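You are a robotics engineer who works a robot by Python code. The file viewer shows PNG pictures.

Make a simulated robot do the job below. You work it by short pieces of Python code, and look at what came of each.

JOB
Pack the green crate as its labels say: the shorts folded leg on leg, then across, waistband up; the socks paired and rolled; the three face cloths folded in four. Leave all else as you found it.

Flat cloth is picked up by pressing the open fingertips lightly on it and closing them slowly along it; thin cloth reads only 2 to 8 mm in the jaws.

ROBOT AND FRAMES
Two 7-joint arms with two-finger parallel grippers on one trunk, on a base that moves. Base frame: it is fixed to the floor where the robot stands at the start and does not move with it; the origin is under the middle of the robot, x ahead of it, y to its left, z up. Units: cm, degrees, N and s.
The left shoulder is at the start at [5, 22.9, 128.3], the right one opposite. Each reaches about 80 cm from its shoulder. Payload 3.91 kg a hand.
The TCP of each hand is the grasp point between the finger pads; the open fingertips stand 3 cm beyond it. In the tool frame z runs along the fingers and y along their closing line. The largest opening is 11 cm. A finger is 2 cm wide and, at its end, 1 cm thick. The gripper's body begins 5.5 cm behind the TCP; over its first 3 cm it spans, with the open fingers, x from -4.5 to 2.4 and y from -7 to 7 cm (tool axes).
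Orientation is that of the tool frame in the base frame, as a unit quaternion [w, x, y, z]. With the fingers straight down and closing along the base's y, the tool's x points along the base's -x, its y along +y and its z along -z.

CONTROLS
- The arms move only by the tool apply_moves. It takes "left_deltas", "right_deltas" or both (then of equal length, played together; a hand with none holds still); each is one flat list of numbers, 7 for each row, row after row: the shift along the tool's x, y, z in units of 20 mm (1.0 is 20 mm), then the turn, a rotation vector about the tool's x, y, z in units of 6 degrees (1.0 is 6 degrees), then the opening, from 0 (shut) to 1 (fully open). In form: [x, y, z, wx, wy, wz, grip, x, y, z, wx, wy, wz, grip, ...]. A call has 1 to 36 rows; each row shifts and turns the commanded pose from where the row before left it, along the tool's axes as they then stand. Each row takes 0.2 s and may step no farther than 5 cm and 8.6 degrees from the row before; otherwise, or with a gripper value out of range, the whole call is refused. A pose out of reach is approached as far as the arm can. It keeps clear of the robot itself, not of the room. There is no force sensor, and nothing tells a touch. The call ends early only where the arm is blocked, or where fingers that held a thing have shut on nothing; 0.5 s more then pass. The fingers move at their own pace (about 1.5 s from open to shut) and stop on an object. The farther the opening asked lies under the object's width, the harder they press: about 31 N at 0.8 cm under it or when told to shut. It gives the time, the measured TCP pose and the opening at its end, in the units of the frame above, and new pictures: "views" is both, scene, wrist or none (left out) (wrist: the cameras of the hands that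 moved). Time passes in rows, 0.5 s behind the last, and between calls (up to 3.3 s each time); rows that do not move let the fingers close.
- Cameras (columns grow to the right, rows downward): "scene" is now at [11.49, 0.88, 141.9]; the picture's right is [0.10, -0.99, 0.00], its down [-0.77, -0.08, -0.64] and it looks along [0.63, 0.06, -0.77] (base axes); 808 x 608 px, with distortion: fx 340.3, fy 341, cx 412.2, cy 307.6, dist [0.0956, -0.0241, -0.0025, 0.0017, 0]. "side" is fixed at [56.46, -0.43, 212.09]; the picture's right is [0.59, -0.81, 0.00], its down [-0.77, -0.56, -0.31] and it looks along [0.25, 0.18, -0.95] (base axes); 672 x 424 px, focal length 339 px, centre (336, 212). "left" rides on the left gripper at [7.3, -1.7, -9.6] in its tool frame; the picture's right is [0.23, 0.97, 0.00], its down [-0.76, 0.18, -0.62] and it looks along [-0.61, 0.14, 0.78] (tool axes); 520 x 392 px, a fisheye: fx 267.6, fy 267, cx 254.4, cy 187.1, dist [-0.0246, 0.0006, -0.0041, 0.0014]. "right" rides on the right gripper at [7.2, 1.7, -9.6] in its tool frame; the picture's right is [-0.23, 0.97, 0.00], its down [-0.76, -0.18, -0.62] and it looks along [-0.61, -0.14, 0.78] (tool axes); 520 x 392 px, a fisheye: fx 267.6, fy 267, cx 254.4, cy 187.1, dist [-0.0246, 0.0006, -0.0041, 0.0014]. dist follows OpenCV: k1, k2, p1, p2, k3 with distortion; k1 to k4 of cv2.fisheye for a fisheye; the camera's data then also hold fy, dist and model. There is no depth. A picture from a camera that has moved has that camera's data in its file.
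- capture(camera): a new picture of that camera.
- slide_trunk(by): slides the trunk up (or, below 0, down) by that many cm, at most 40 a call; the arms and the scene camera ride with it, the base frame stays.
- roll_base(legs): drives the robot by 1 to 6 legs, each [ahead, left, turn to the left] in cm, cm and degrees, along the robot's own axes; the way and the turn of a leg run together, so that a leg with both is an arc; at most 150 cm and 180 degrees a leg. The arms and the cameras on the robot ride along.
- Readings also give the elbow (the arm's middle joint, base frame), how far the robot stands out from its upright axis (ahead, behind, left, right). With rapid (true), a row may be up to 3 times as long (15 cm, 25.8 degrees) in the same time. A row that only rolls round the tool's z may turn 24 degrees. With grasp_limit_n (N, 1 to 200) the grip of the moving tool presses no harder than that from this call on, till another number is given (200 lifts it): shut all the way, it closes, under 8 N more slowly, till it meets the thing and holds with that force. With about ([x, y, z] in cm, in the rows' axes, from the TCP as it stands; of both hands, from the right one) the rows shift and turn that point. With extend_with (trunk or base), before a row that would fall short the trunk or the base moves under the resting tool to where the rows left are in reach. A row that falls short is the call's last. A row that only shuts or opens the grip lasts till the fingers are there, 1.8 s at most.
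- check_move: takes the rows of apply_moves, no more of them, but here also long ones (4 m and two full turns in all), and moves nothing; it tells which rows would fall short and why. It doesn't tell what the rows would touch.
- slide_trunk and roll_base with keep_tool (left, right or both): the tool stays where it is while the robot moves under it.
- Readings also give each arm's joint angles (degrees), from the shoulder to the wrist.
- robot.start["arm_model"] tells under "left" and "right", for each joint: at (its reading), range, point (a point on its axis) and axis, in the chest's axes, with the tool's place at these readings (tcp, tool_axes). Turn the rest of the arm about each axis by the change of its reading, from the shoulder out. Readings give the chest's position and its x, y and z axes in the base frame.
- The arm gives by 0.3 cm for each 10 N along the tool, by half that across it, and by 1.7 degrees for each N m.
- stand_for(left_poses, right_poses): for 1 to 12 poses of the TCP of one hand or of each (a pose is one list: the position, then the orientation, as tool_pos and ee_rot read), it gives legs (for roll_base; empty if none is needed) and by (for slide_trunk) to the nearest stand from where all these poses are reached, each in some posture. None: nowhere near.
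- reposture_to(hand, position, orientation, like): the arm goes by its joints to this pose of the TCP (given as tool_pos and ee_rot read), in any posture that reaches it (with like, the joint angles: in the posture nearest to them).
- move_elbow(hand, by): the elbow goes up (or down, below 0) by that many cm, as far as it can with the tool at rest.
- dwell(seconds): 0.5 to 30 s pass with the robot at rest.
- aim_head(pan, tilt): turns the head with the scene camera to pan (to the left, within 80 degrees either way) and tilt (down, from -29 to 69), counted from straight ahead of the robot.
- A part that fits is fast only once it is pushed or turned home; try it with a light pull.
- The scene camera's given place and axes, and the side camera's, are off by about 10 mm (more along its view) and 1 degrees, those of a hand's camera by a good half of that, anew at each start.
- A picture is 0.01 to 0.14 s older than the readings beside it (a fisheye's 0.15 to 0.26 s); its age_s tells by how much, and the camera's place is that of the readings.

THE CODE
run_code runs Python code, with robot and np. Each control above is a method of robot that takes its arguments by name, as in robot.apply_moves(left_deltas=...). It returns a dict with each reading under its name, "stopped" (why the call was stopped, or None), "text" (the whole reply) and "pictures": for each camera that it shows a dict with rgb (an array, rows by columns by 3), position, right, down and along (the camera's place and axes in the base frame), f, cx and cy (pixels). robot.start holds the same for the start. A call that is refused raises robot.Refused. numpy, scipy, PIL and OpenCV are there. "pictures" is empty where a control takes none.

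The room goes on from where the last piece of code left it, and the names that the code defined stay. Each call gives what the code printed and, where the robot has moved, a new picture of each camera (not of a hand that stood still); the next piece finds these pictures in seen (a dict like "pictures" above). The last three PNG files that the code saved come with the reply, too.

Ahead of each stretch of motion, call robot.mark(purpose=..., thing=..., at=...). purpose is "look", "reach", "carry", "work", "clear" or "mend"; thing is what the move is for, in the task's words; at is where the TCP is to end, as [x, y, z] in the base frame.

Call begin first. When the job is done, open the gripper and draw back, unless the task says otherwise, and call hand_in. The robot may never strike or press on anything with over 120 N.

Request:
begin()

```text
The code runs in /workdir/runs/start0.
clock: 0.0
left_tool_pos: [50.51, 27.76, 106.59]
left_ee_rot: [-0.002, -0.004, 1.0, 0.0]
left_opening: 10.99
left_joint angles: [68.1, 47.3, -63.1, 90.2, 75.3, -100.3, 38.5]
left_elbow: [26.11, 44.5, 120.77]
right_tool_pos: [44.23, -19.0, 93.47]
right_ee_rot: [-0.004, -0.002, 1.0, 0.0]
right_opening: 10.99
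right_joint angles: [23.4, 14.3, -20.6, 99.0, 23.1, -115.8, 24.5]
right_elbow: [18.72, -29.89, 101.3]
trunk travel left (down, up): [-50.3, 0.0]
robot x, y, heading: [0.23, -0.23, 0.0]
stands out: [56.0, 30.0, 52.0, 36.0]
chest position: [-0.01, -0.01, 128.32]
chest axes: [[1.0, 0.0, 0.0], [0.0, 1.0, 0.0], [0.0, 0.0, 1.0]]
head pan, tilt: [5.8, 50.6]
at 0 s; pictures: scene, right, left, side
```

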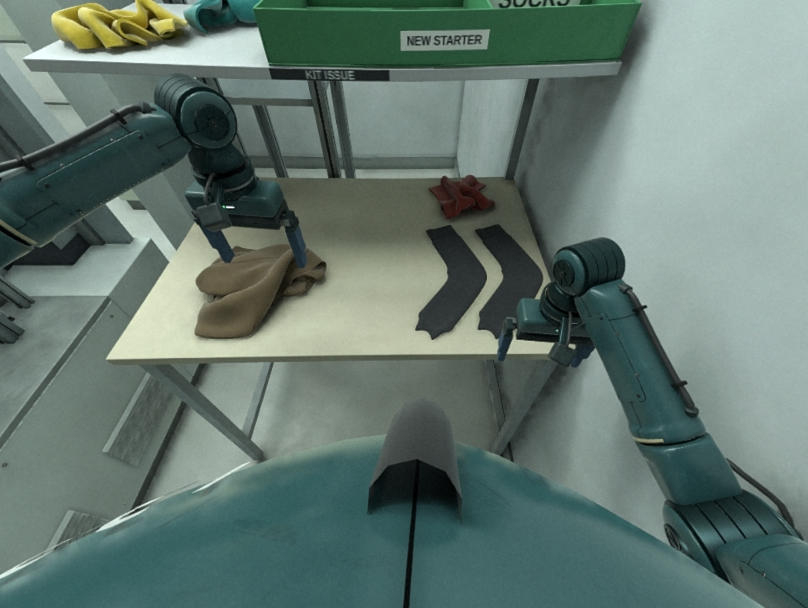

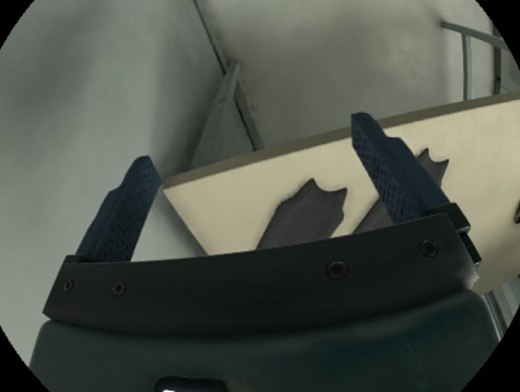

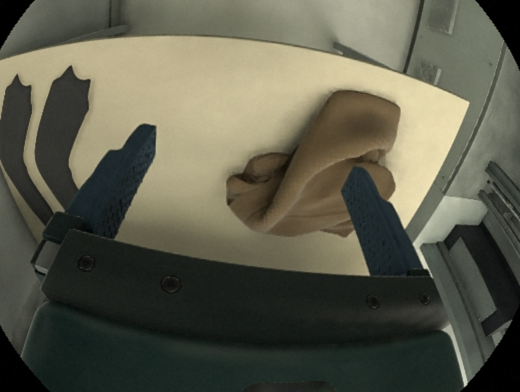

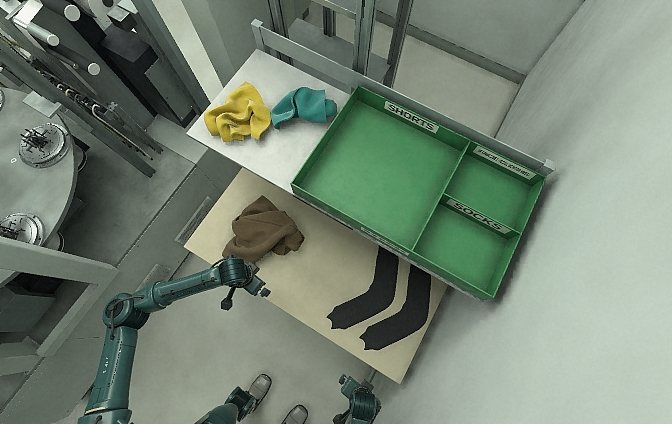

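```python
import numpy as np, cv2
from PIL import Image
s=robot.start
print(s.keys())
for k,v in s.items():
    if k not in('pictures','text'): print(k,v)
for k,p in s['pictures'].items():
    print(k,{a:(b if a!='rgb' else b.shape) for a,b in p.items()})
def up(p,name,box=None,f=3):
    im=Image.fromarray(p['rgb'] if isinstance(p,dict) else p)
    if box: im=im.crop(box)
    im=im.resize((int(im.width*f),int(im.height*f)),Image.LANCZOS); im.save(name)
up(s['pictures']['side'],'side.png',(160,0,580,400),3)
up(s['pictures']['scene'],'scene.png',(0,0,680,400),2)
```

```text
dict_keys(['stopped', 'text', 'clock', 'left_tool_pos', 'left_ee_rot', 'left_opening', 'left_joint angles', 'left_elbow', 'right_tool_pos', 'right_ee_rot', 'right_opening', 'right_joint angles', 'right_elbow', 'trunk travel left (down, up)', 'robot x, y, heading', 'stands out', 'chest position', 'chest axes', 'head pan, tilt', 'pictures', 'arm_model'])
stopped None
clock 0.0
left_tool_pos [50.51, 27.76, 106.59]
left_ee_rot [-0.002, -0.004, 1.0, 0.0]
left_opening 10.99
left_joint angles [68.1, 47.3, -63.1, 90.2, 75.3, -100.3, 38.5]
left_elbow [26.11, 44.5, 120.77]
right_tool_pos [44.23, -19.0, 93.47]
right_ee_rot [-0.004, -0.002, 1.0, 0.0]
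right_opening 10.99
right_joint angles [23.4, 14.3, -20.6, 99.0, 23.1, -115.8, 24.5]
right_elbow [18.72, -29.89, 101.3]
trunk travel left (down, up) [-50.3, 0.0]
robot x, y, heading [0.23, -0.23, 0.0]
stands out [56.0, 30.0, 52.0, 36.0]
chest position [-0.01, -0.01, 128.32]
chest axes [[1.0, 0.0, 0.0], [0.0, 1.0, 0.0], [0.0, 0.0, 1.0]]
head pan, tilt [5.8, 50.6]
arm_model {'left': {'at': [68.14, 47.32, -63.13, 90.17, 75.26, -100.27, 38.54], 'range': [[-66.0, 170.0], [-23.0, 147.0], [-147.0, 147.0], [2.0, 144.0], [-164.0, 164.0], [-115.0, 115.0], [-172.0, 172.0]], 'point': [[5.0, 16.46, 0.0], [5.0, 22.9, 0.0], [10.85, 29.74, -2.35], [26.06, 44.48, -7.47], [34.76, 40.12, -6.29], [50.57, 27.74, -2.7], [50.56, 27.74, -8.2]], 'axis': [[0.0, -1.0, 0.0], [0.3723, 0.0, 0.9281], [-0.6291, -0.7352, 0.2524], [-0.0238, -0.3064, -0.9516], [-0.7751, 0.6069, -0.176], [-0.6167, -0.7872, 0.0016], [0.0028, -0.0002, 1.0]], 'slides': [False, False, False, False, False, False, False], 'tcp': [50.52, 27.75, -21.7], 'tool_axes': [[-1.0, -0.0081, 0.0028], [-0.0081, 1.0, 0.0003], [-0.0028, 0.0002, -1.0]]}, 'right': {'at': [23.39, 14.27, -20.59, 99.0, 23.08, -115.81, 24.45], 'range': [[-66.0, 170.0], [-23.0, 147.0], [-147.0, 147.0], [2.0, 144.0], [-164.0, 164.0], [-115.0, 115.0], [-172.0, 172.0]], 'point': [[5.0, -16.46, 0.0], [5.0, -22.9, 0.0], [8.58, -25.19, -8.27], [18.71, -29.86, -26.99], [27.65, -26.64, -24.55], [44.43, -18.98, -15.83], [44.38, -18.98, -21.33]], 'axis': [[0.0, -1.0, 0.0], [-0.9178, 0.0, -0.397], [0.3848, -0.2464, -0.8895], [0.2313, -0.9072, 0.3514], [0.8224, 0.3753, 0.4276], [0.4165, -0.9091, -0.0033], [-0.0093, -0.0006, -1.0]], 'slides': [False, False, False, False, False, False, False], 'tcp': [44.25, -18.99, -34.83], 'tool_axes': [[-1.0, -0.0029, 0.0093], [-0.0029, 1.0, -0.0006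], [-0.0093, -0.0006, -1.0]]}}
scene {'position': array([ 11.49,   0.88, 141.9 ]), 'right': array([ 0.1016, -0.9948,  0.    ]), 'down': array([-0.7683, -0.0784, -0.6353]), 'along': array([ 0.632 ,  0.0645, -0.7723]), 'f': 340.3, 'cx': 412.2, 'cy': 307.6, 'fy': 341.0, 'dist': array([ 0.0956, -0.0241, -0.0025,  0.0017,  0.    ]), 'model': 'radial', 'age_s': 0.048, 'rgb': (608, 808, 3)}
right {'position': array([ 37.07, -17.37, 103.16]), 'right': array([ 0.2241,  0.9746, -0.0024]), 'down': array([ 0.7687, -0.1753,  0.6152]), 'along': array([ 0.5991, -0.1397, -0.7884]), 'f': 267.6, 'cx': 254.4, 'cy': 187.1, 'fy': 267.0, 'dist': array([-0.0246,  0.0006, -0.0041,  0.0014]), 'model': 'fisheye', 'age_s': 0.201, 'rgb': (392, 520, 3)}
left {'position': array([ 43.28,  26.03, 116.22]), 'right': array([-0.2355,  0.9719,  0.0018]), 'down': array([0.7624, 0.1836, 0.6206]), 'along': array([ 0.6028,  0.1475, -0.7841]), 'f': 267.6, 'cx': 254.4, 'cy': 187.1, 'fy': 267.0, 'dist': array([-0.0246,  0.0006, -0.0041,  0.0014]), 'model': 'fisheye', 'age_s': 0.211, 'rgb': (392, 520, 3)}
side {'position': array([ 56.46,  -0.43, 212.09]), 'right': array([ 0.5918, -0.8061,  0.    ]), 'down': array([-0.7671, -0.5632, -0.3071]), 'along': array([ 0.2476,  0.1817, -0.9517]), 'f': 338.7, 'cx': 336.0, 'cy': 212.0, 'age_s': 0.047, 'rgb': (424, 672, 3)}
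at 0 s; pictures: side.png, scene.png
```

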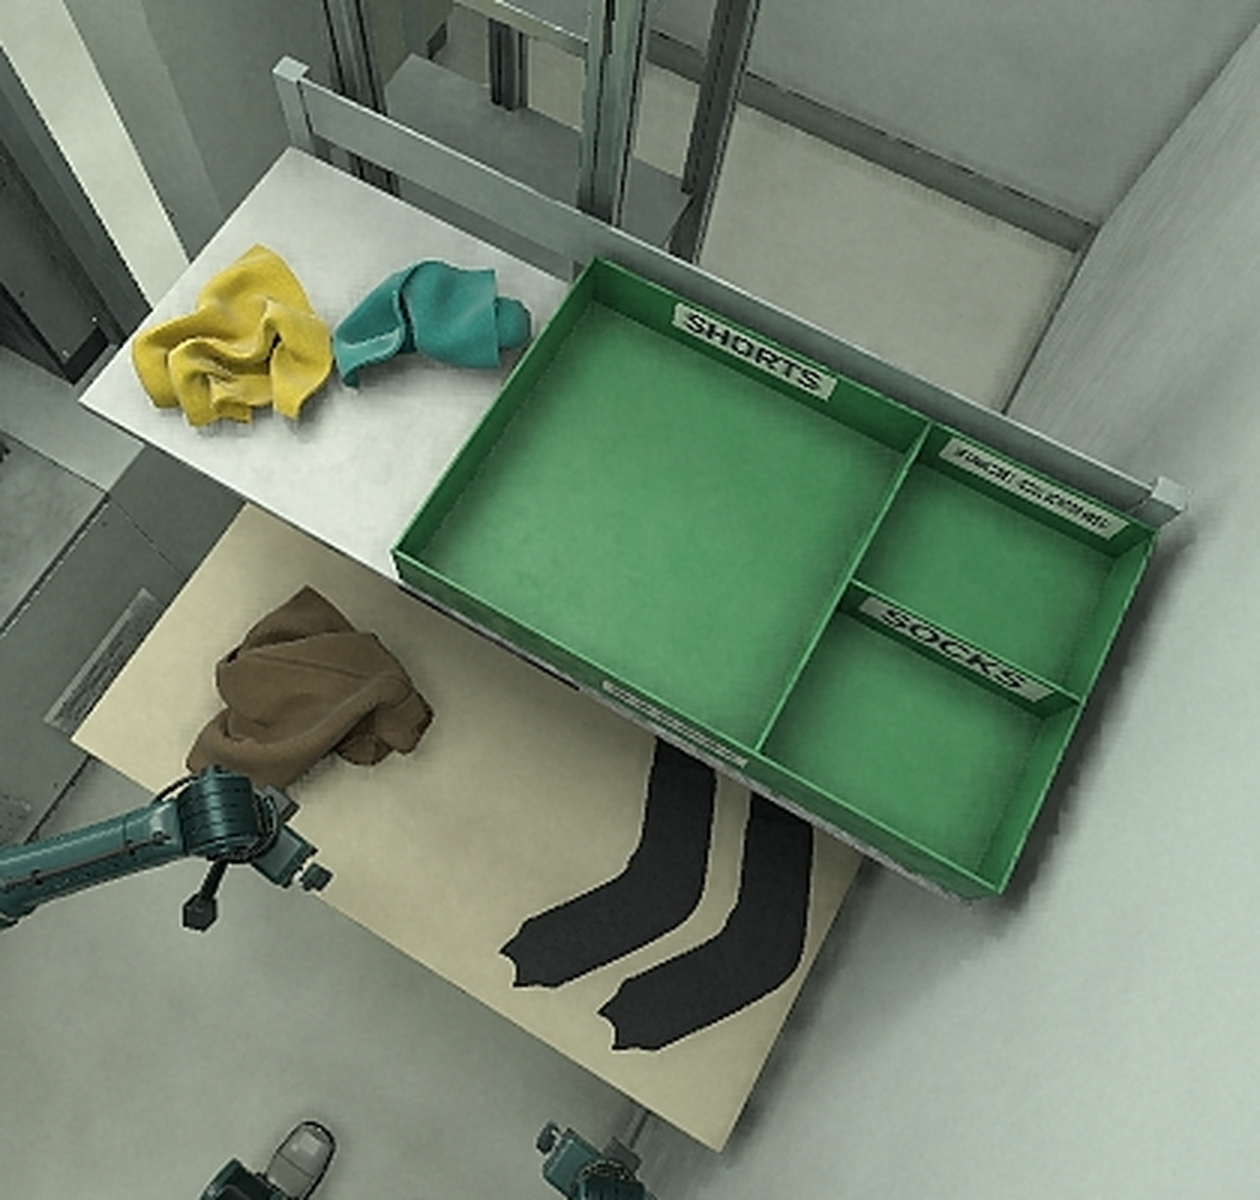

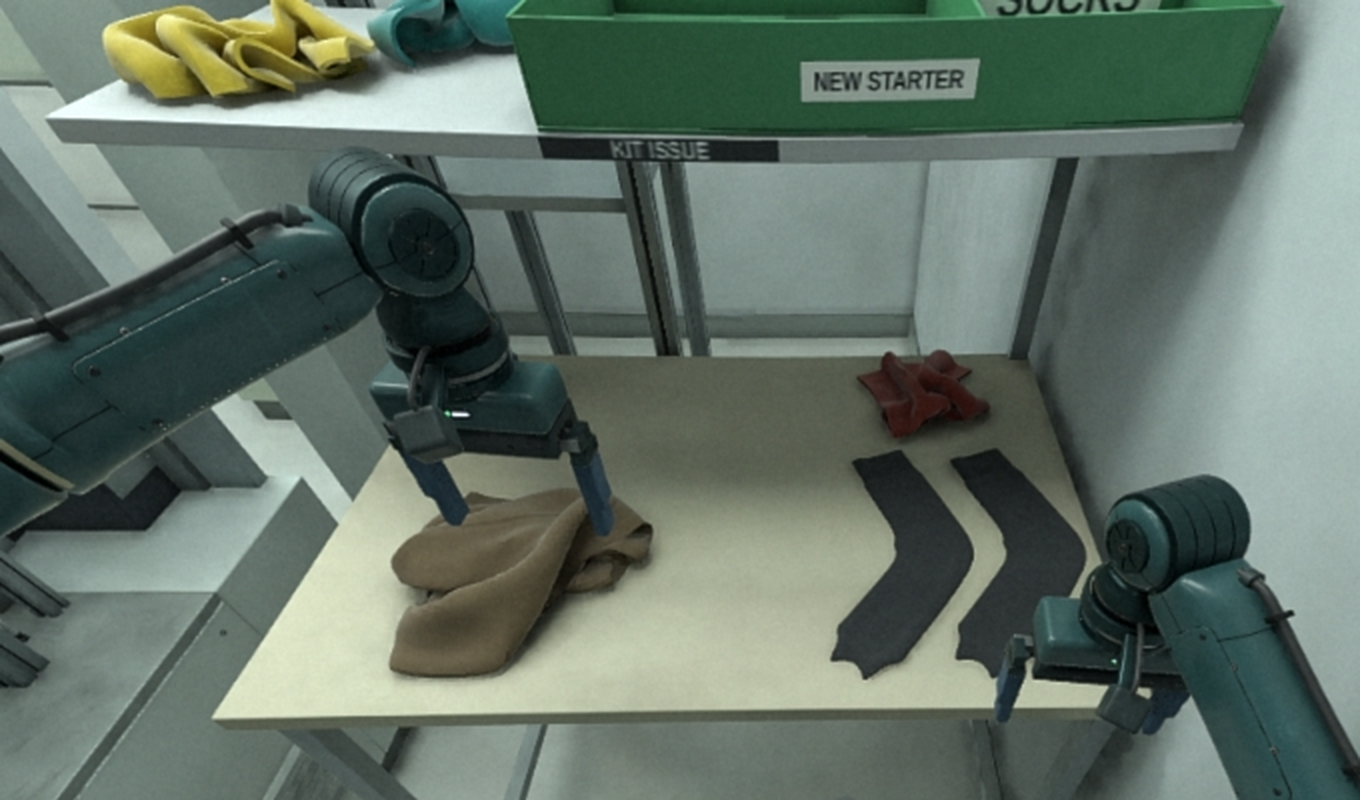

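```python
from scipy.spatial.transform import Rotation as Rot, Slerp
def KD(p):
    return np.array([[p['f'],0,p['cx']],[0,p.get('fy',p['f']),p['cy']],[0,0,1.]]), np.array(p.get('dist',np.zeros(5)),float)
def RC(p): return np.stack([p['right'],p['down'],p['along']],1)
def ray(p,uv):
    K,D=KD(p); x=np.array(uv,float).reshape(-1,1,2)
    if p.get('model')=='fisheye': n=cv2.fisheye.undistortPoints(x,K,D)
    else: n=cv2.undistortPointsIter(x,K,D,None,None,(3,50,1e-9))
    n=n.reshape(-1,2); d=np.c_[n,np.ones(len(n))]@RC(p).T
    d/=np.linalg.norm(d,axis=1,keepdims=True)
    return d
def proj(p,X):
    K,D=KD(p); X=np.array(X,float).reshape(-1,3); c=(X-p['position'])@RC(p)
    if p.get('model')=='fisheye':
        r=np.hypot(c[:,0],c[:,1]); th=np.arctan2(r,c[:,2]); td=th*(1+D[0]*th**2+D[1]*th**4+D[2]*th**6+D[3]*th**8)
        sc=td/np.maximum(r,1e-9)
        return np.c_[K[0,0]*c[:,0]*sc+K[0,2],K[1,1]*c[:,1]*sc+K[1,2]]
    u,_=cv2.projectPoints(c.reshape(-1,1,3),np.zeros(3),np.zeros(3),K,D)
    return u.reshape(-1,2)
def onz(p,uv,z):
    d=ray(p,uv); t=(z-p['position'][2])/d[:,2]
    return (p['position']+d*t[:,None]).squeeze()
def tri(*obs):
    A=np.zeros((3,3));b=np.zeros(3)
    for p,uv in obs:
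        d=ray(p,uv)[0]; M=np.eye(3)-np.outer(d,d); A+=M; b+=M@p['position']
    X=np.linalg.solve(A,b)
    return X.round(2),[ (proj(p,X)[0]-uv).round(1) for p,uv in obs]
np.set_printoptions(suppress=True,precision=2,linewidth=160)
P0=s['pictures']; sc,sd,L,R=P0['scene'],P0['side'],P0['left'],P0['right']
S=lambda x,y:(160+x/3-.33,y/3-.33)
C=lambda x,y:(x/2-.25,y/2-.25)
print('table FL',tri((sc,C(213,717)),(sd,S(71,739)),(L,(469,102))))
print('table FR',tri((sd,S(721,1152)),(R,(163,186))))
print('sock1 toe',tri((sc,C(866,680)),(sd,S(515,986)),(L,(71,65)),(R,(427,148))))
print('sock1 toe b',tri((sc,C(831,659)),(sd,S(499,952)),(L,(91,79)),(R,(449,159))))
print('sock2 toe b',tri((sc,C(956,658)),(sd,S(598,1012)),(R,(348,188))))
print('shelf FL',tri((sc,C(46,117)),(sd,S(79,401))))
print('crate FL top',tri((sc,C(507,15)),(sd,S(392,551))))
print('crate FR top',tri((sc,C(1283,5)),(sd,S(1003,892))))
print('crate FL bot',tri((sc,C(538,130)),(sd,S(402,581))))
print('crate div top',tri((sc,C(983,15)),(sd,S(758,753))))
```

```text
table FL (array([43.18, 65.81, 79.62]), [array([ 2., -1.]), array([-1.2,  0.1]), array([-0.8, -0.4])])
table FR (array([ 52.72, -31.52,  79.44]), [array([0.7, 1.3]), array([3.8, 0.4])])
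sock1 toe (array([53.69, -0.26, 80.01]), [array([ 4.3, -0.1]), array([-0.2, -1. ]), array([ 2.5, -2.4]), array([3.5, 0.8])])
sock1 toe b (array([55.86,  3.78, 80.09]), [array([4.2, 0.6]), array([-0.1, -1.4]), array([ 2. , -2.4]), array([3.6, 0.7])])
sock2 toe b (array([ 57.47, -10.18,  79.63]), [array([4.6, 1.7]), array([-0. , -1.6]), array([ 5.8, -1.4])])
shelf FL (array([ 73.09,  69.25, 121.12]), [array([4.8, 1. ]), array([-1.8, -0.2])])
crate FL top (array([ 77.33,  30.76, 128.34]), [array([4.6, 1.2]), array([-2.2, -0.7])])
crate FR top (array([ 83.56, -26.65, 128.63]), [array([ 8.3, -1.6]), array([-3.2, -3.4])])
crate FL bot (array([ 77.15,  30.67, 121.52]), [array([5., 1.]), array([-2.5, -0.8])])
crate div top (array([ 81.33,  -4.85, 128.59]), [array([ 7. , -0.3]), array([-3.3, -2.5])])
at 0 s; pictures: none, as the robot has not moved
```

```python
def ortho(p,z,x0,x1,y0,y1,res=8,grid=10,name=None):
    # picture: up = +x, left = +y
    xs=np.arange(x1,x0,-1/res); ys=np.arange(y1,y0,-1/res)
    XX,YY=np.meshgrid(xs,ys,indexing='ij')
    W=np.c_[XX.ravel(),YY.ravel(),np.full(XX.size,z)]
    u=proj(p,W).astype(np.float32).reshape(XX.shape+(2,))
    im=cv2.remap(p['rgb'],u[...,0],u[...,1],cv2.INTER_CUBIC)
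    im=np.ascontiguousarray(im)
    if grid:
        ov=im.copy()
        for x in range(int(np.ceil(x0/grid)*grid),int(x1)+1,grid):
            r=int(round((x1-x)*res)); cv2.line(ov,(0,r),(im.shape[1],r),(255,255,255),1)
        for y in range(int(np.ceil(y0/grid)*grid),int(y1)+1,grid):
            c=int(round((y1-y)*res)); cv2.line(ov,(c,0),(c,im.shape[0]),(255,255,255),1)
        im=cv2.addWeighted(ov,.35,im,.65,0)
        for x in range(int(np.ceil(x0/grid)*grid),int(x1)+1,grid):
            r=int(round((x1-x)*res)); cv2.putText(im,str(x),(2,r-2),0,.45,(255,0,0),1,cv2.LINE_AA)
        for y in range(int(np.ceil(y0/grid)*grid),int(y1)+1,grid):
            c=int(round((y1-y)*res)); cv2.putText(im,str(y),(c+2,12),0,.45,(255,0,0),1,cv2.LINE_AA)
    if name: Image.fromarray(im).save(name)
    return im
ortho(sc,79.8,35,125,-45,85,9,name='a.png');ortho(sd,79.8,35,125,-45,85,9,name='b.png');ortho(sd,121.3,65,125,-40,85,9,name='c.png')
for n,uv in dict(FL=S(392,551),FR=S(1003,892),BL=S(597,258),BR=S(1160,531),dF=S(758,753),dB=S(929,421),d2L=S(852,580),d2R=S(1085,703)).items(): print(n,onz(sd,uv,128.5))
```

```text
FL [ 77.48  30.09 128.5 ]
FR [ 83.37 -27.71 128.5 ]
BL [113.71  33.3  128.5 ]
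BR [119.64 -24.08 128.5 ]
dF [ 81.31  -5.88 128.5 ]
dB [117.16  -1.93 128.5 ]
d2L [ 99.29  -4.27 128.5 ]
d2R [101.33 -25.89 128.5 ]
at 0 s; pictures: a.png, b.png, c.png
```

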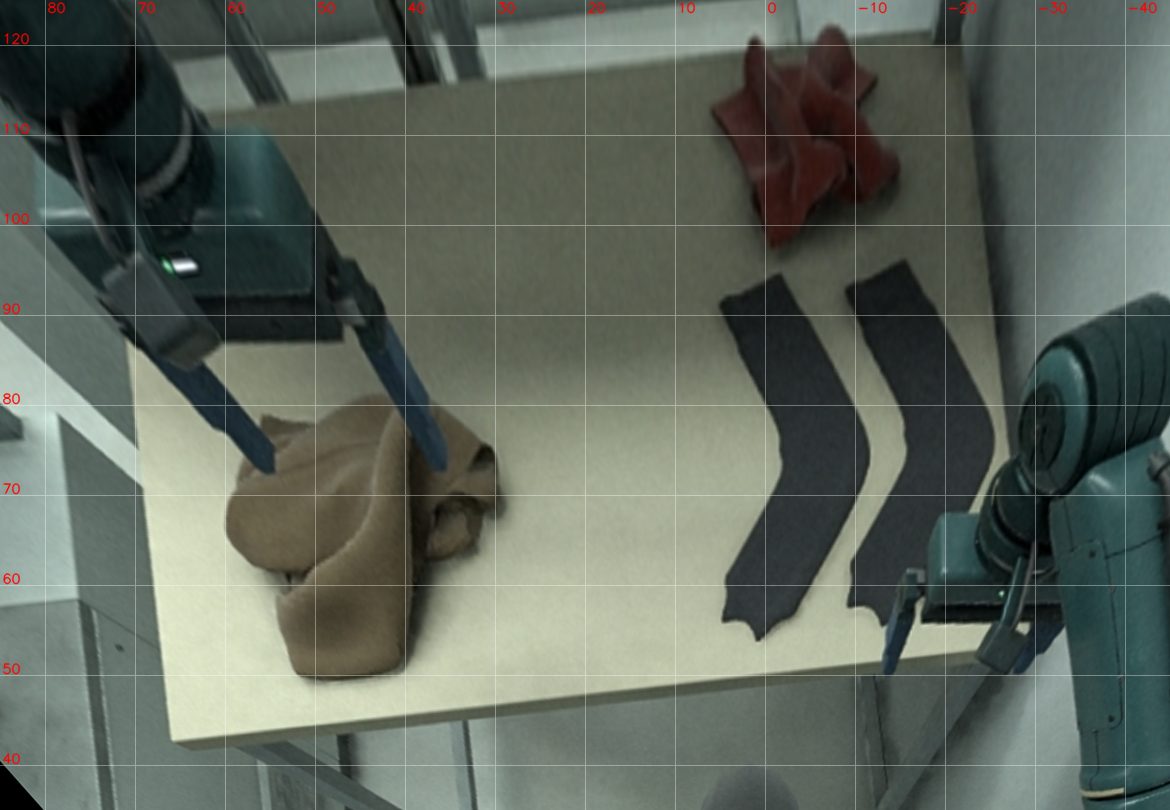

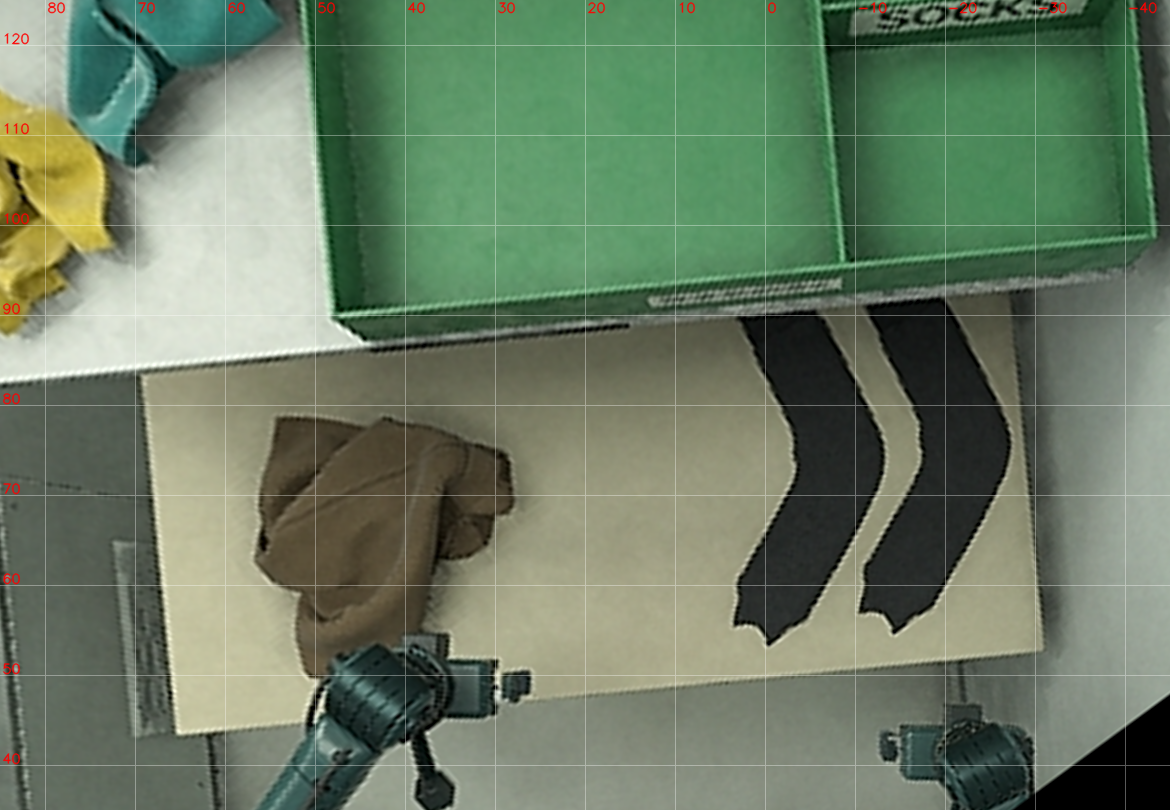

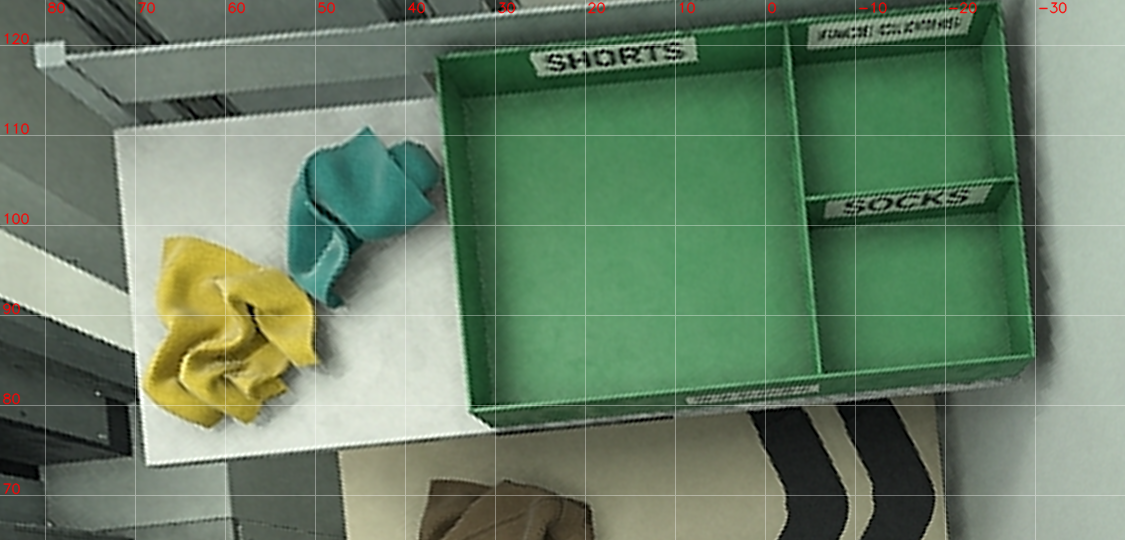

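```python
def enh(a,g=1.0,gain=1.0):
    return (np.clip((a/255.)**g*gain,0,1)*255).astype(np.uint8)
up(enh(sc['rgb'],.8,1.3),'a.png',(180,225,345,350),7)
up(enh(sd['rgb'],.8,1.4),'b.png',(210,185,315,275),10)
up(enh(L['rgb'],.8,1.3),'c.png',(210,75,420,250),5.5)
```

```text
at 0 s; pictures: a.png, b.png, c.png
```

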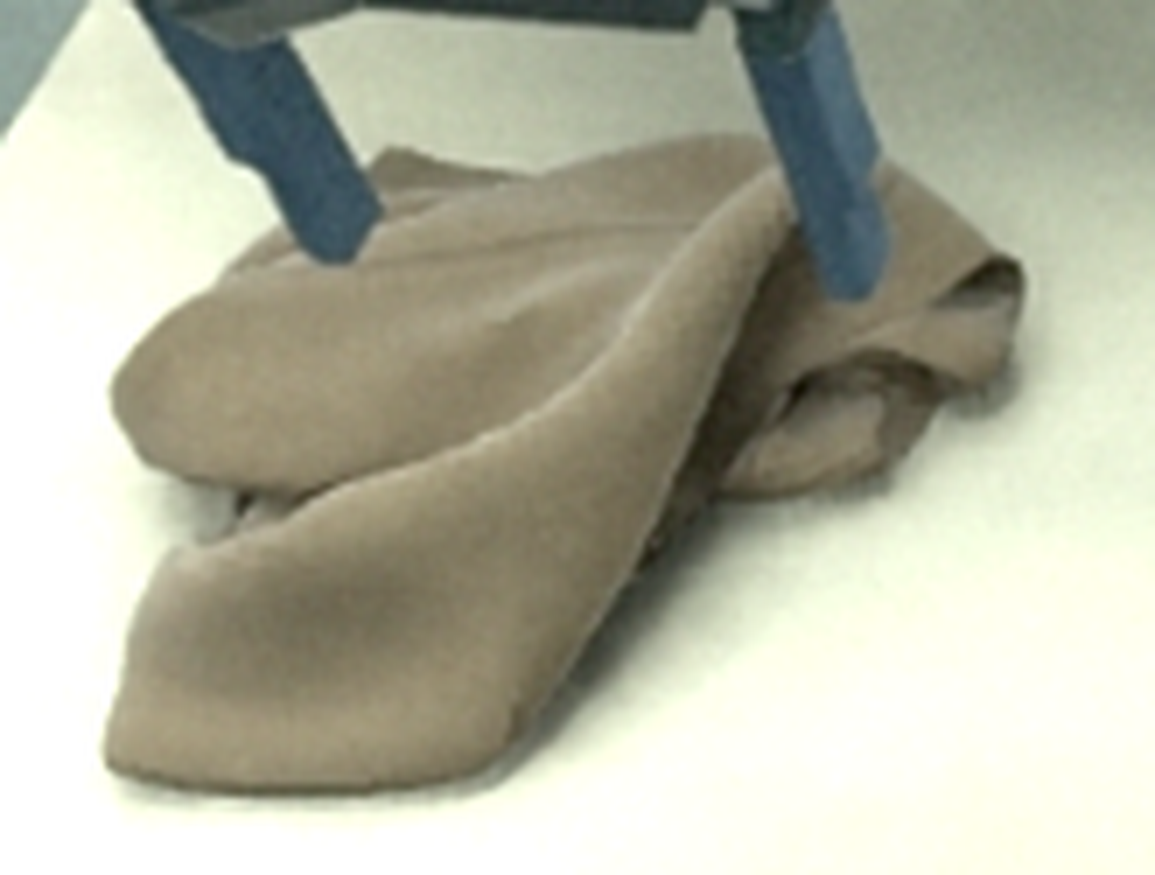

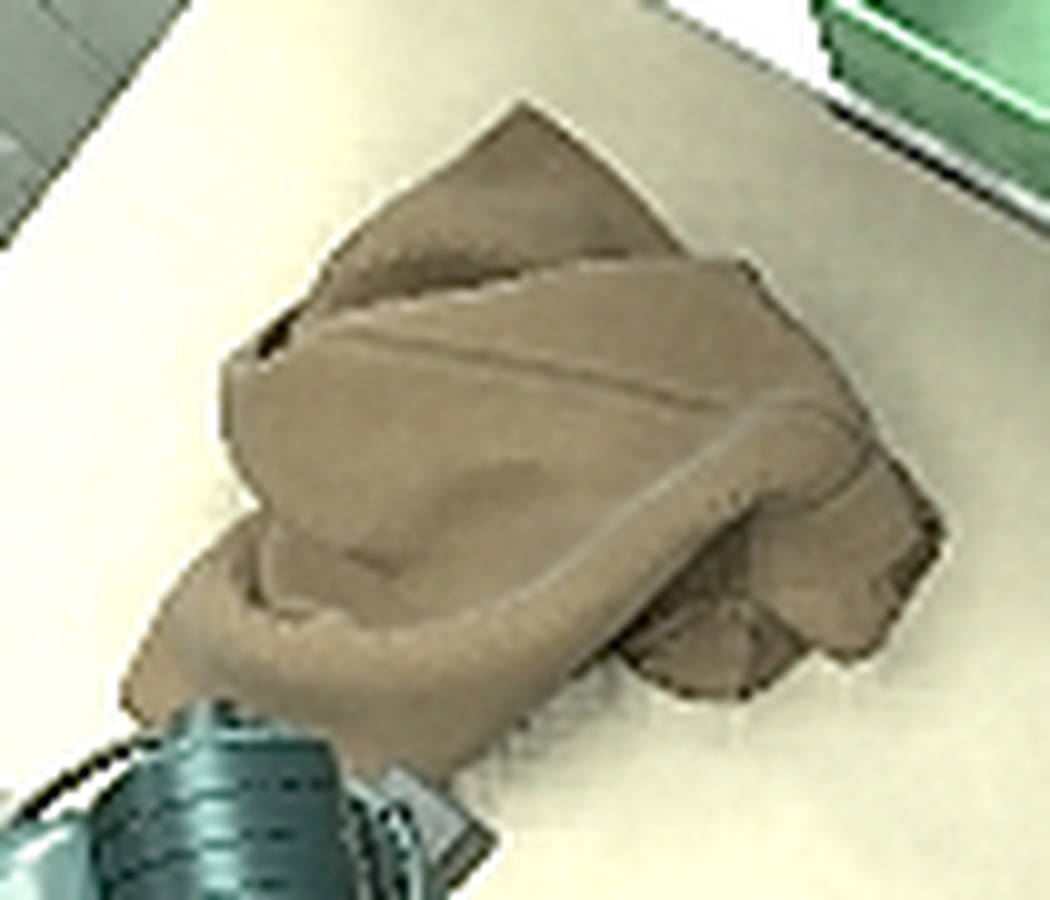

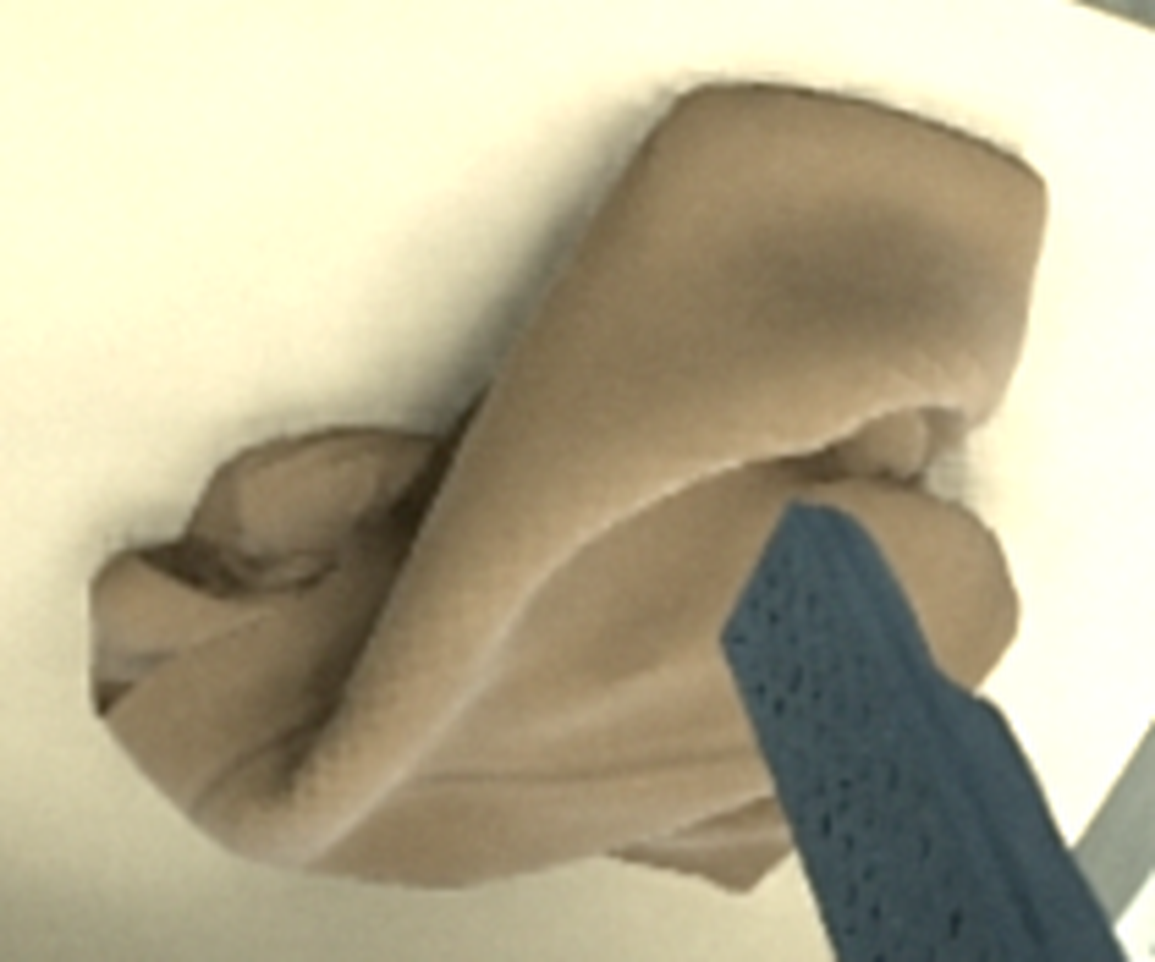

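```python
up(enh(sd['rgb'],.8,1.1),'a.png',(0,200,460,424),3)
ortho(sd,0,-20,130,-60,130,6,name='b.png')
ortho(sc,0,0,160,-60,130,6,name='c.png')
print(onz(sd,(264,376),5),onz(sd,(301,406),5))
print(s['text'])
```

```text
[ 9.48 14.69  5.  ] [ 10.01 -11.01   5.  ]
clock: 0.0
left_tool_pos: [50.51, 27.76, 106.59]
left_ee_rot: [-0.002, -0.004, 1.0, 0.0]
left_opening: 10.99
left_joint angles: [68.1, 47.3, -63.1, 90.2, 75.3, -100.3, 38.5]
left_elbow: [26.11, 44.5, 120.77]
right_tool_pos: [44.23, -19.0, 93.47]
right_ee_rot: [-0.004, -0.002, 1.0, 0.0]
right_opening: 10.99
right_joint angles: [23.4, 14.3, -20.6, 99.0, 23.1, -115.8, 24.5]
right_elbow: [18.72, -29.89, 101.3]
trunk travel left (down, up): [-50.3, 0.0]
robot x, y, heading: [0.23, -0.23, 0.0]
stands out: [56.0, 30.0, 52.0, 36.0]
chest position: [-0.01, -0.01, 128.32]
chest axes: [[1.0, 0.0, 0.0], [0.0, 1.0, 0.0], [0.0, 0.0, 1.0]]
head pan, tilt: [5.8, 50.6]
at 0 s; pictures: a.png, b.png, c.png
```

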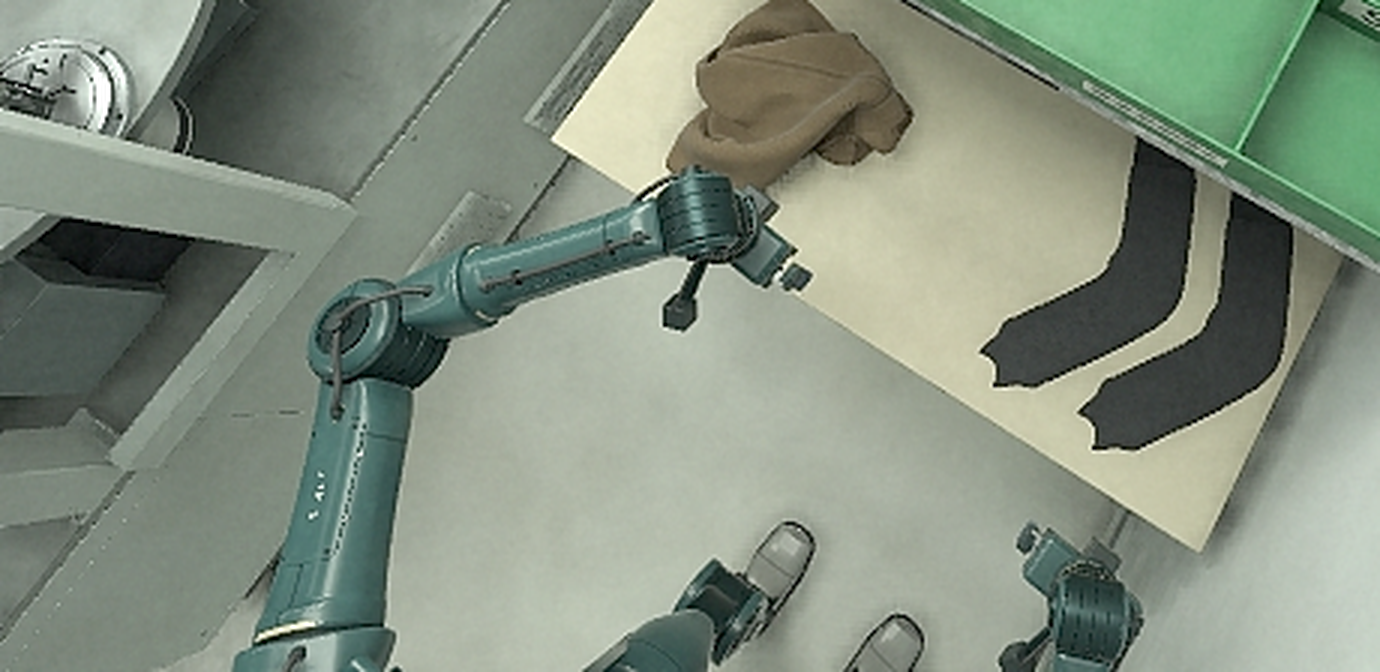

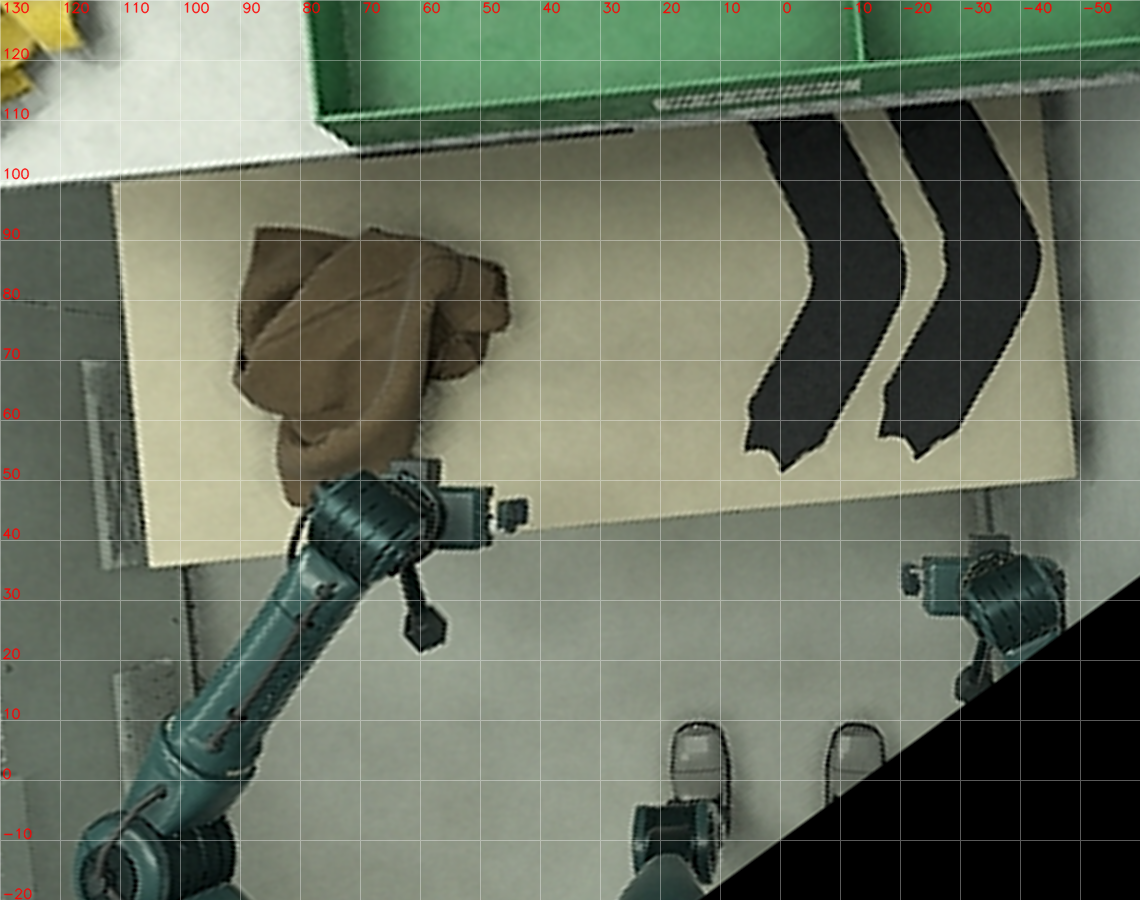

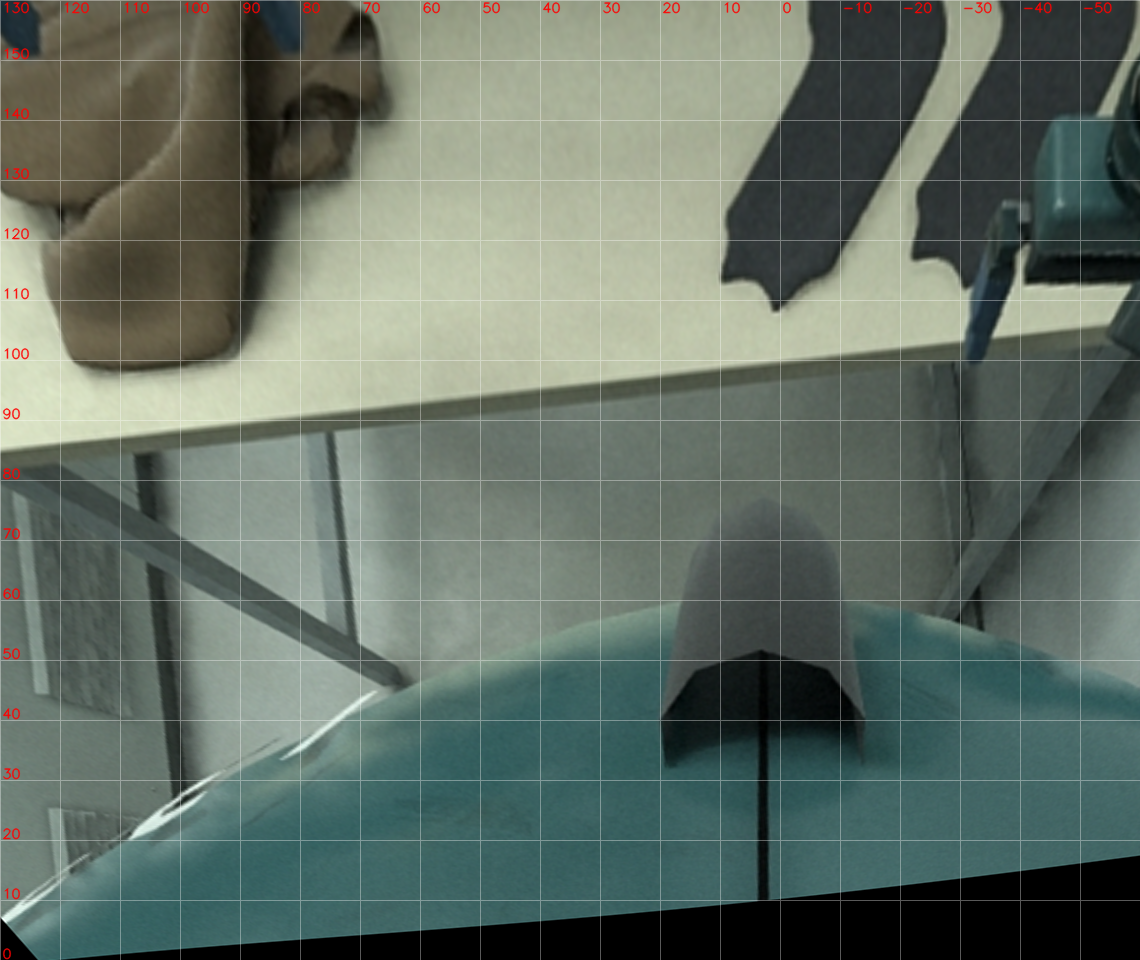

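```python
TH=np.radians(5.6); RT=Rot.from_euler('z',TH).as_matrix()   # table frame -> base
toB=lambda p:(RT@np.array(p,float)); toT=lambda p:(RT.T@np.array(p,float))
def camT(p):
    q=dict(p)
    for k in('position','right','down','along'): q[k]=toT(p[k])
    return q
RD=np.diag([-1.,1,-1])
def ori(yaw=0,tilt=0,az=0):
    return (Rot.from_euler('z',az,degrees=True)*Rot.from_euler('y',-tilt,degrees=True)*Rot.from_euler('z',yaw-az,degrees=True)).as_matrix()@RD
def q2R(q): return Rot.from_quat([q[1],q[2],q[3],q[0]]).as_matrix()
def R2q(Rm):
    q=Rot.from_matrix(Rm).as_quat(); return [q[3],q[0],q[1],q[2]]
ST={'r':s}; LOG=[]
def meas(h,r=None):
    r=r or ST['r']; return toT(r[h+'_tool_pos']), RT.T@q2R(r[h+'_ee_rot'])
def rep(r=None):
    r=r or ST['r']
    if r.get('stopped'): print('STOPPED',r['stopped'])
    for h in('left','right'):
        p,Rm=meas(h,r); print(h,'tcp',p.round(2),'tip',(p+3*Rm[:,2]).round(2),'z',Rm[:,2].round(2),'y',Rm[:,1].round(2),'open',r[h+'_opening'],'elb',toT(r[h+'_elbow']).round(0),'q',np.round(r[h+'_joint angles']))
    b=r['robot x, y, heading']; print('t',r['clock'],'chest',toT(r['chest position']).round(1),'head',round(b[2]-5.6,1),'out',r['stands out'])
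def mark(purpose,thing,at): robot.mark(purpose=purpose,thing=thing,at=[float(x) for x in toB(at)])
def keep(r):
    ST['r']=r
    for k,p in r.get('pictures',{}).items(): LOG.append((k,p,r))
    return r
keep(s)
def leg_to(u,v,hd=0):
    r=ST['r']; c=np.array(r['chest position']); ax=np.array(r['chest axes']); h=np.radians(r['robot x, y, heading'][2])
    d=toB([u,v,0])[:2]-c[:2]; dh=np.radians(hd)+TH-h
    a=h+dh/2; k=1 if abs(dh)<1e-6 else (dh/2)/np.sin(dh/2)
    return [float(k*(d[0]*np.cos(a)+d[1]*np.sin(a))),float(k*(-d[0]*np.sin(a)+d[1]*np.cos(a))),float(np.degrees(dh))]
lg=leg_to(16,29); print(lg)
mark('reach','shorts',[66.5,56.8,106.6])
r=keep(robot.roll_base(legs=[lg])); print(r['text']); rep()
```

```text
[14.580534279549015, 29.768321235486003, 5.6]
clock: 3.3
left_tool_pos: [60.51, 62.08, 106.63]
left_ee_rot: [-0.001, -0.05, 0.999, 0.0]
left_opening: 10.99
left_joint angles: [68.1, 47.3, -63.1, 90.2, 75.3, -100.3, 38.5]
left_elbow: [34.69, 76.59, 120.82]
right_tool_pos: [58.52, 14.95, 93.49]
right_ee_rot: [-0.004, -0.047, 0.999, 0.0]
right_opening: 10.99
right_joint angles: [23.4, 14.3, -20.6, 99.0, 23.1, -115.8, 24.5]
right_elbow: [34.1, 1.89, 101.3]
trunk travel left (down, up): [-50.3, 0.0]
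robot x, y, heading: [12.73, 29.94, 5.3]
stands out: [56.0, 30.0, 51.0, 36.0]
chest position: [12.71, 29.86, 128.31]
chest axes: [[0.9959, 0.0908, 0.0004], [-0.0908, 0.9959, 0.0005], [-0.0003, -0.0005, 1.0]]
head pan, tilt: [5.8, 50.6]
left tcp [ 66.28  55.88 106.63] tip [ 66.27  55.88 103.63] z [-0.  0. -1.] y [-0.  1.  0.] open 10.99 elb [ 42.  73. 121.] q [  68.   47.  -63.   90.   75. -100.   38.]
right tcp [59.7   9.17 93.49] tip [59.68  9.17 90.49] z [-0.01  0.   -1.  ] y [0. 1. 0.] open 10.99 elb [ 34.  -1. 101.] q [  23.   14.  -21.   99.   23. -116.   24.]
t 3.3 chest [ 15.6  28.5 128.3] head -0.3 out [56.0, 30.0, 51.0, 36.0]
at 3 s; pictures: scene, right, left, side
```

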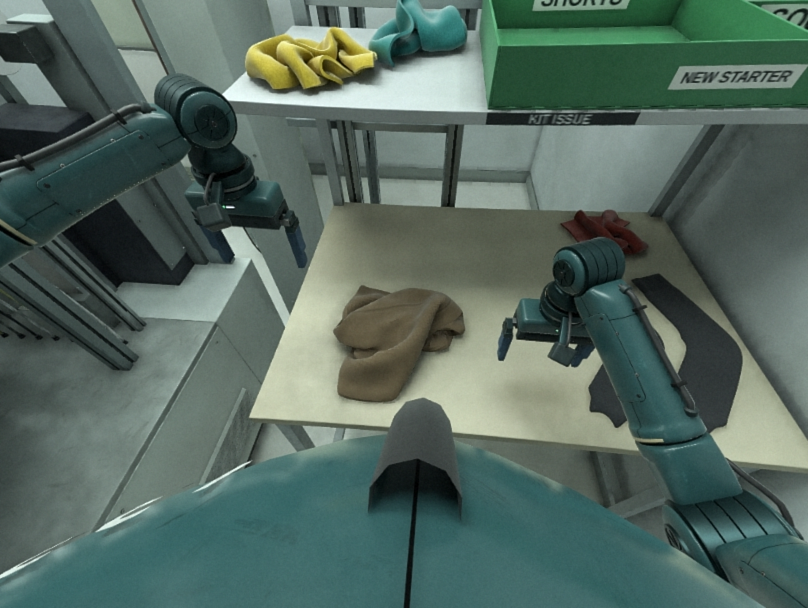

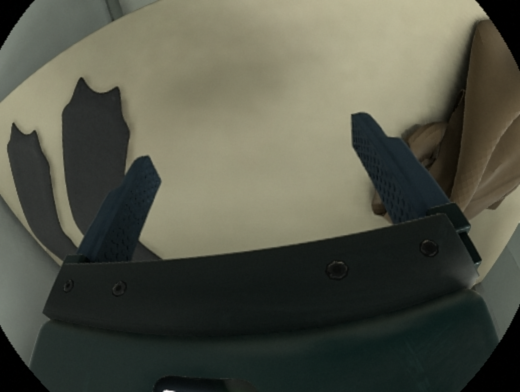

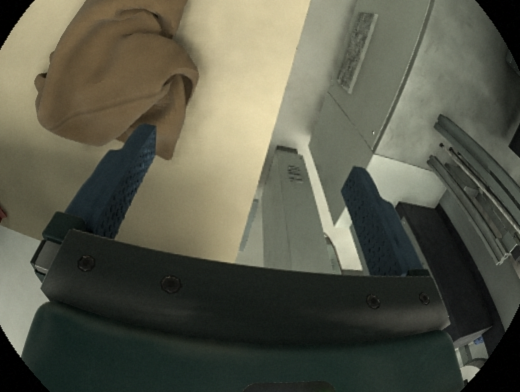

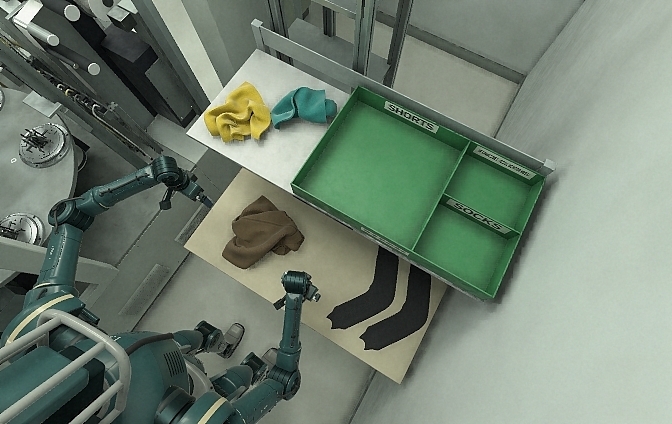

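```python
P1=dict(seen); print(seen.keys(), [ (k,type(v)) for k,v in seen.items()])
up(enh(P1['scene']['rgb'],.8,1.3),'a.png',(320,275,480,415),7)
up(enh(P1['left']['rgb'],.8,1.4),'b.png',(20,0,220,175),6)
up(enh(P1['right']['rgb'],.8,1.4),'c.png',(340,0,520,240),4.5)
```

```text
dict_keys(['scene', 'right', 'left', 'side']) [('scene', <class 'dict'>), ('right', <class 'dict'>), ('left', <class 'dict'>), ('side', <class 'dict'>)]
at 3 s; pictures: a.png, b.png, c.png
```

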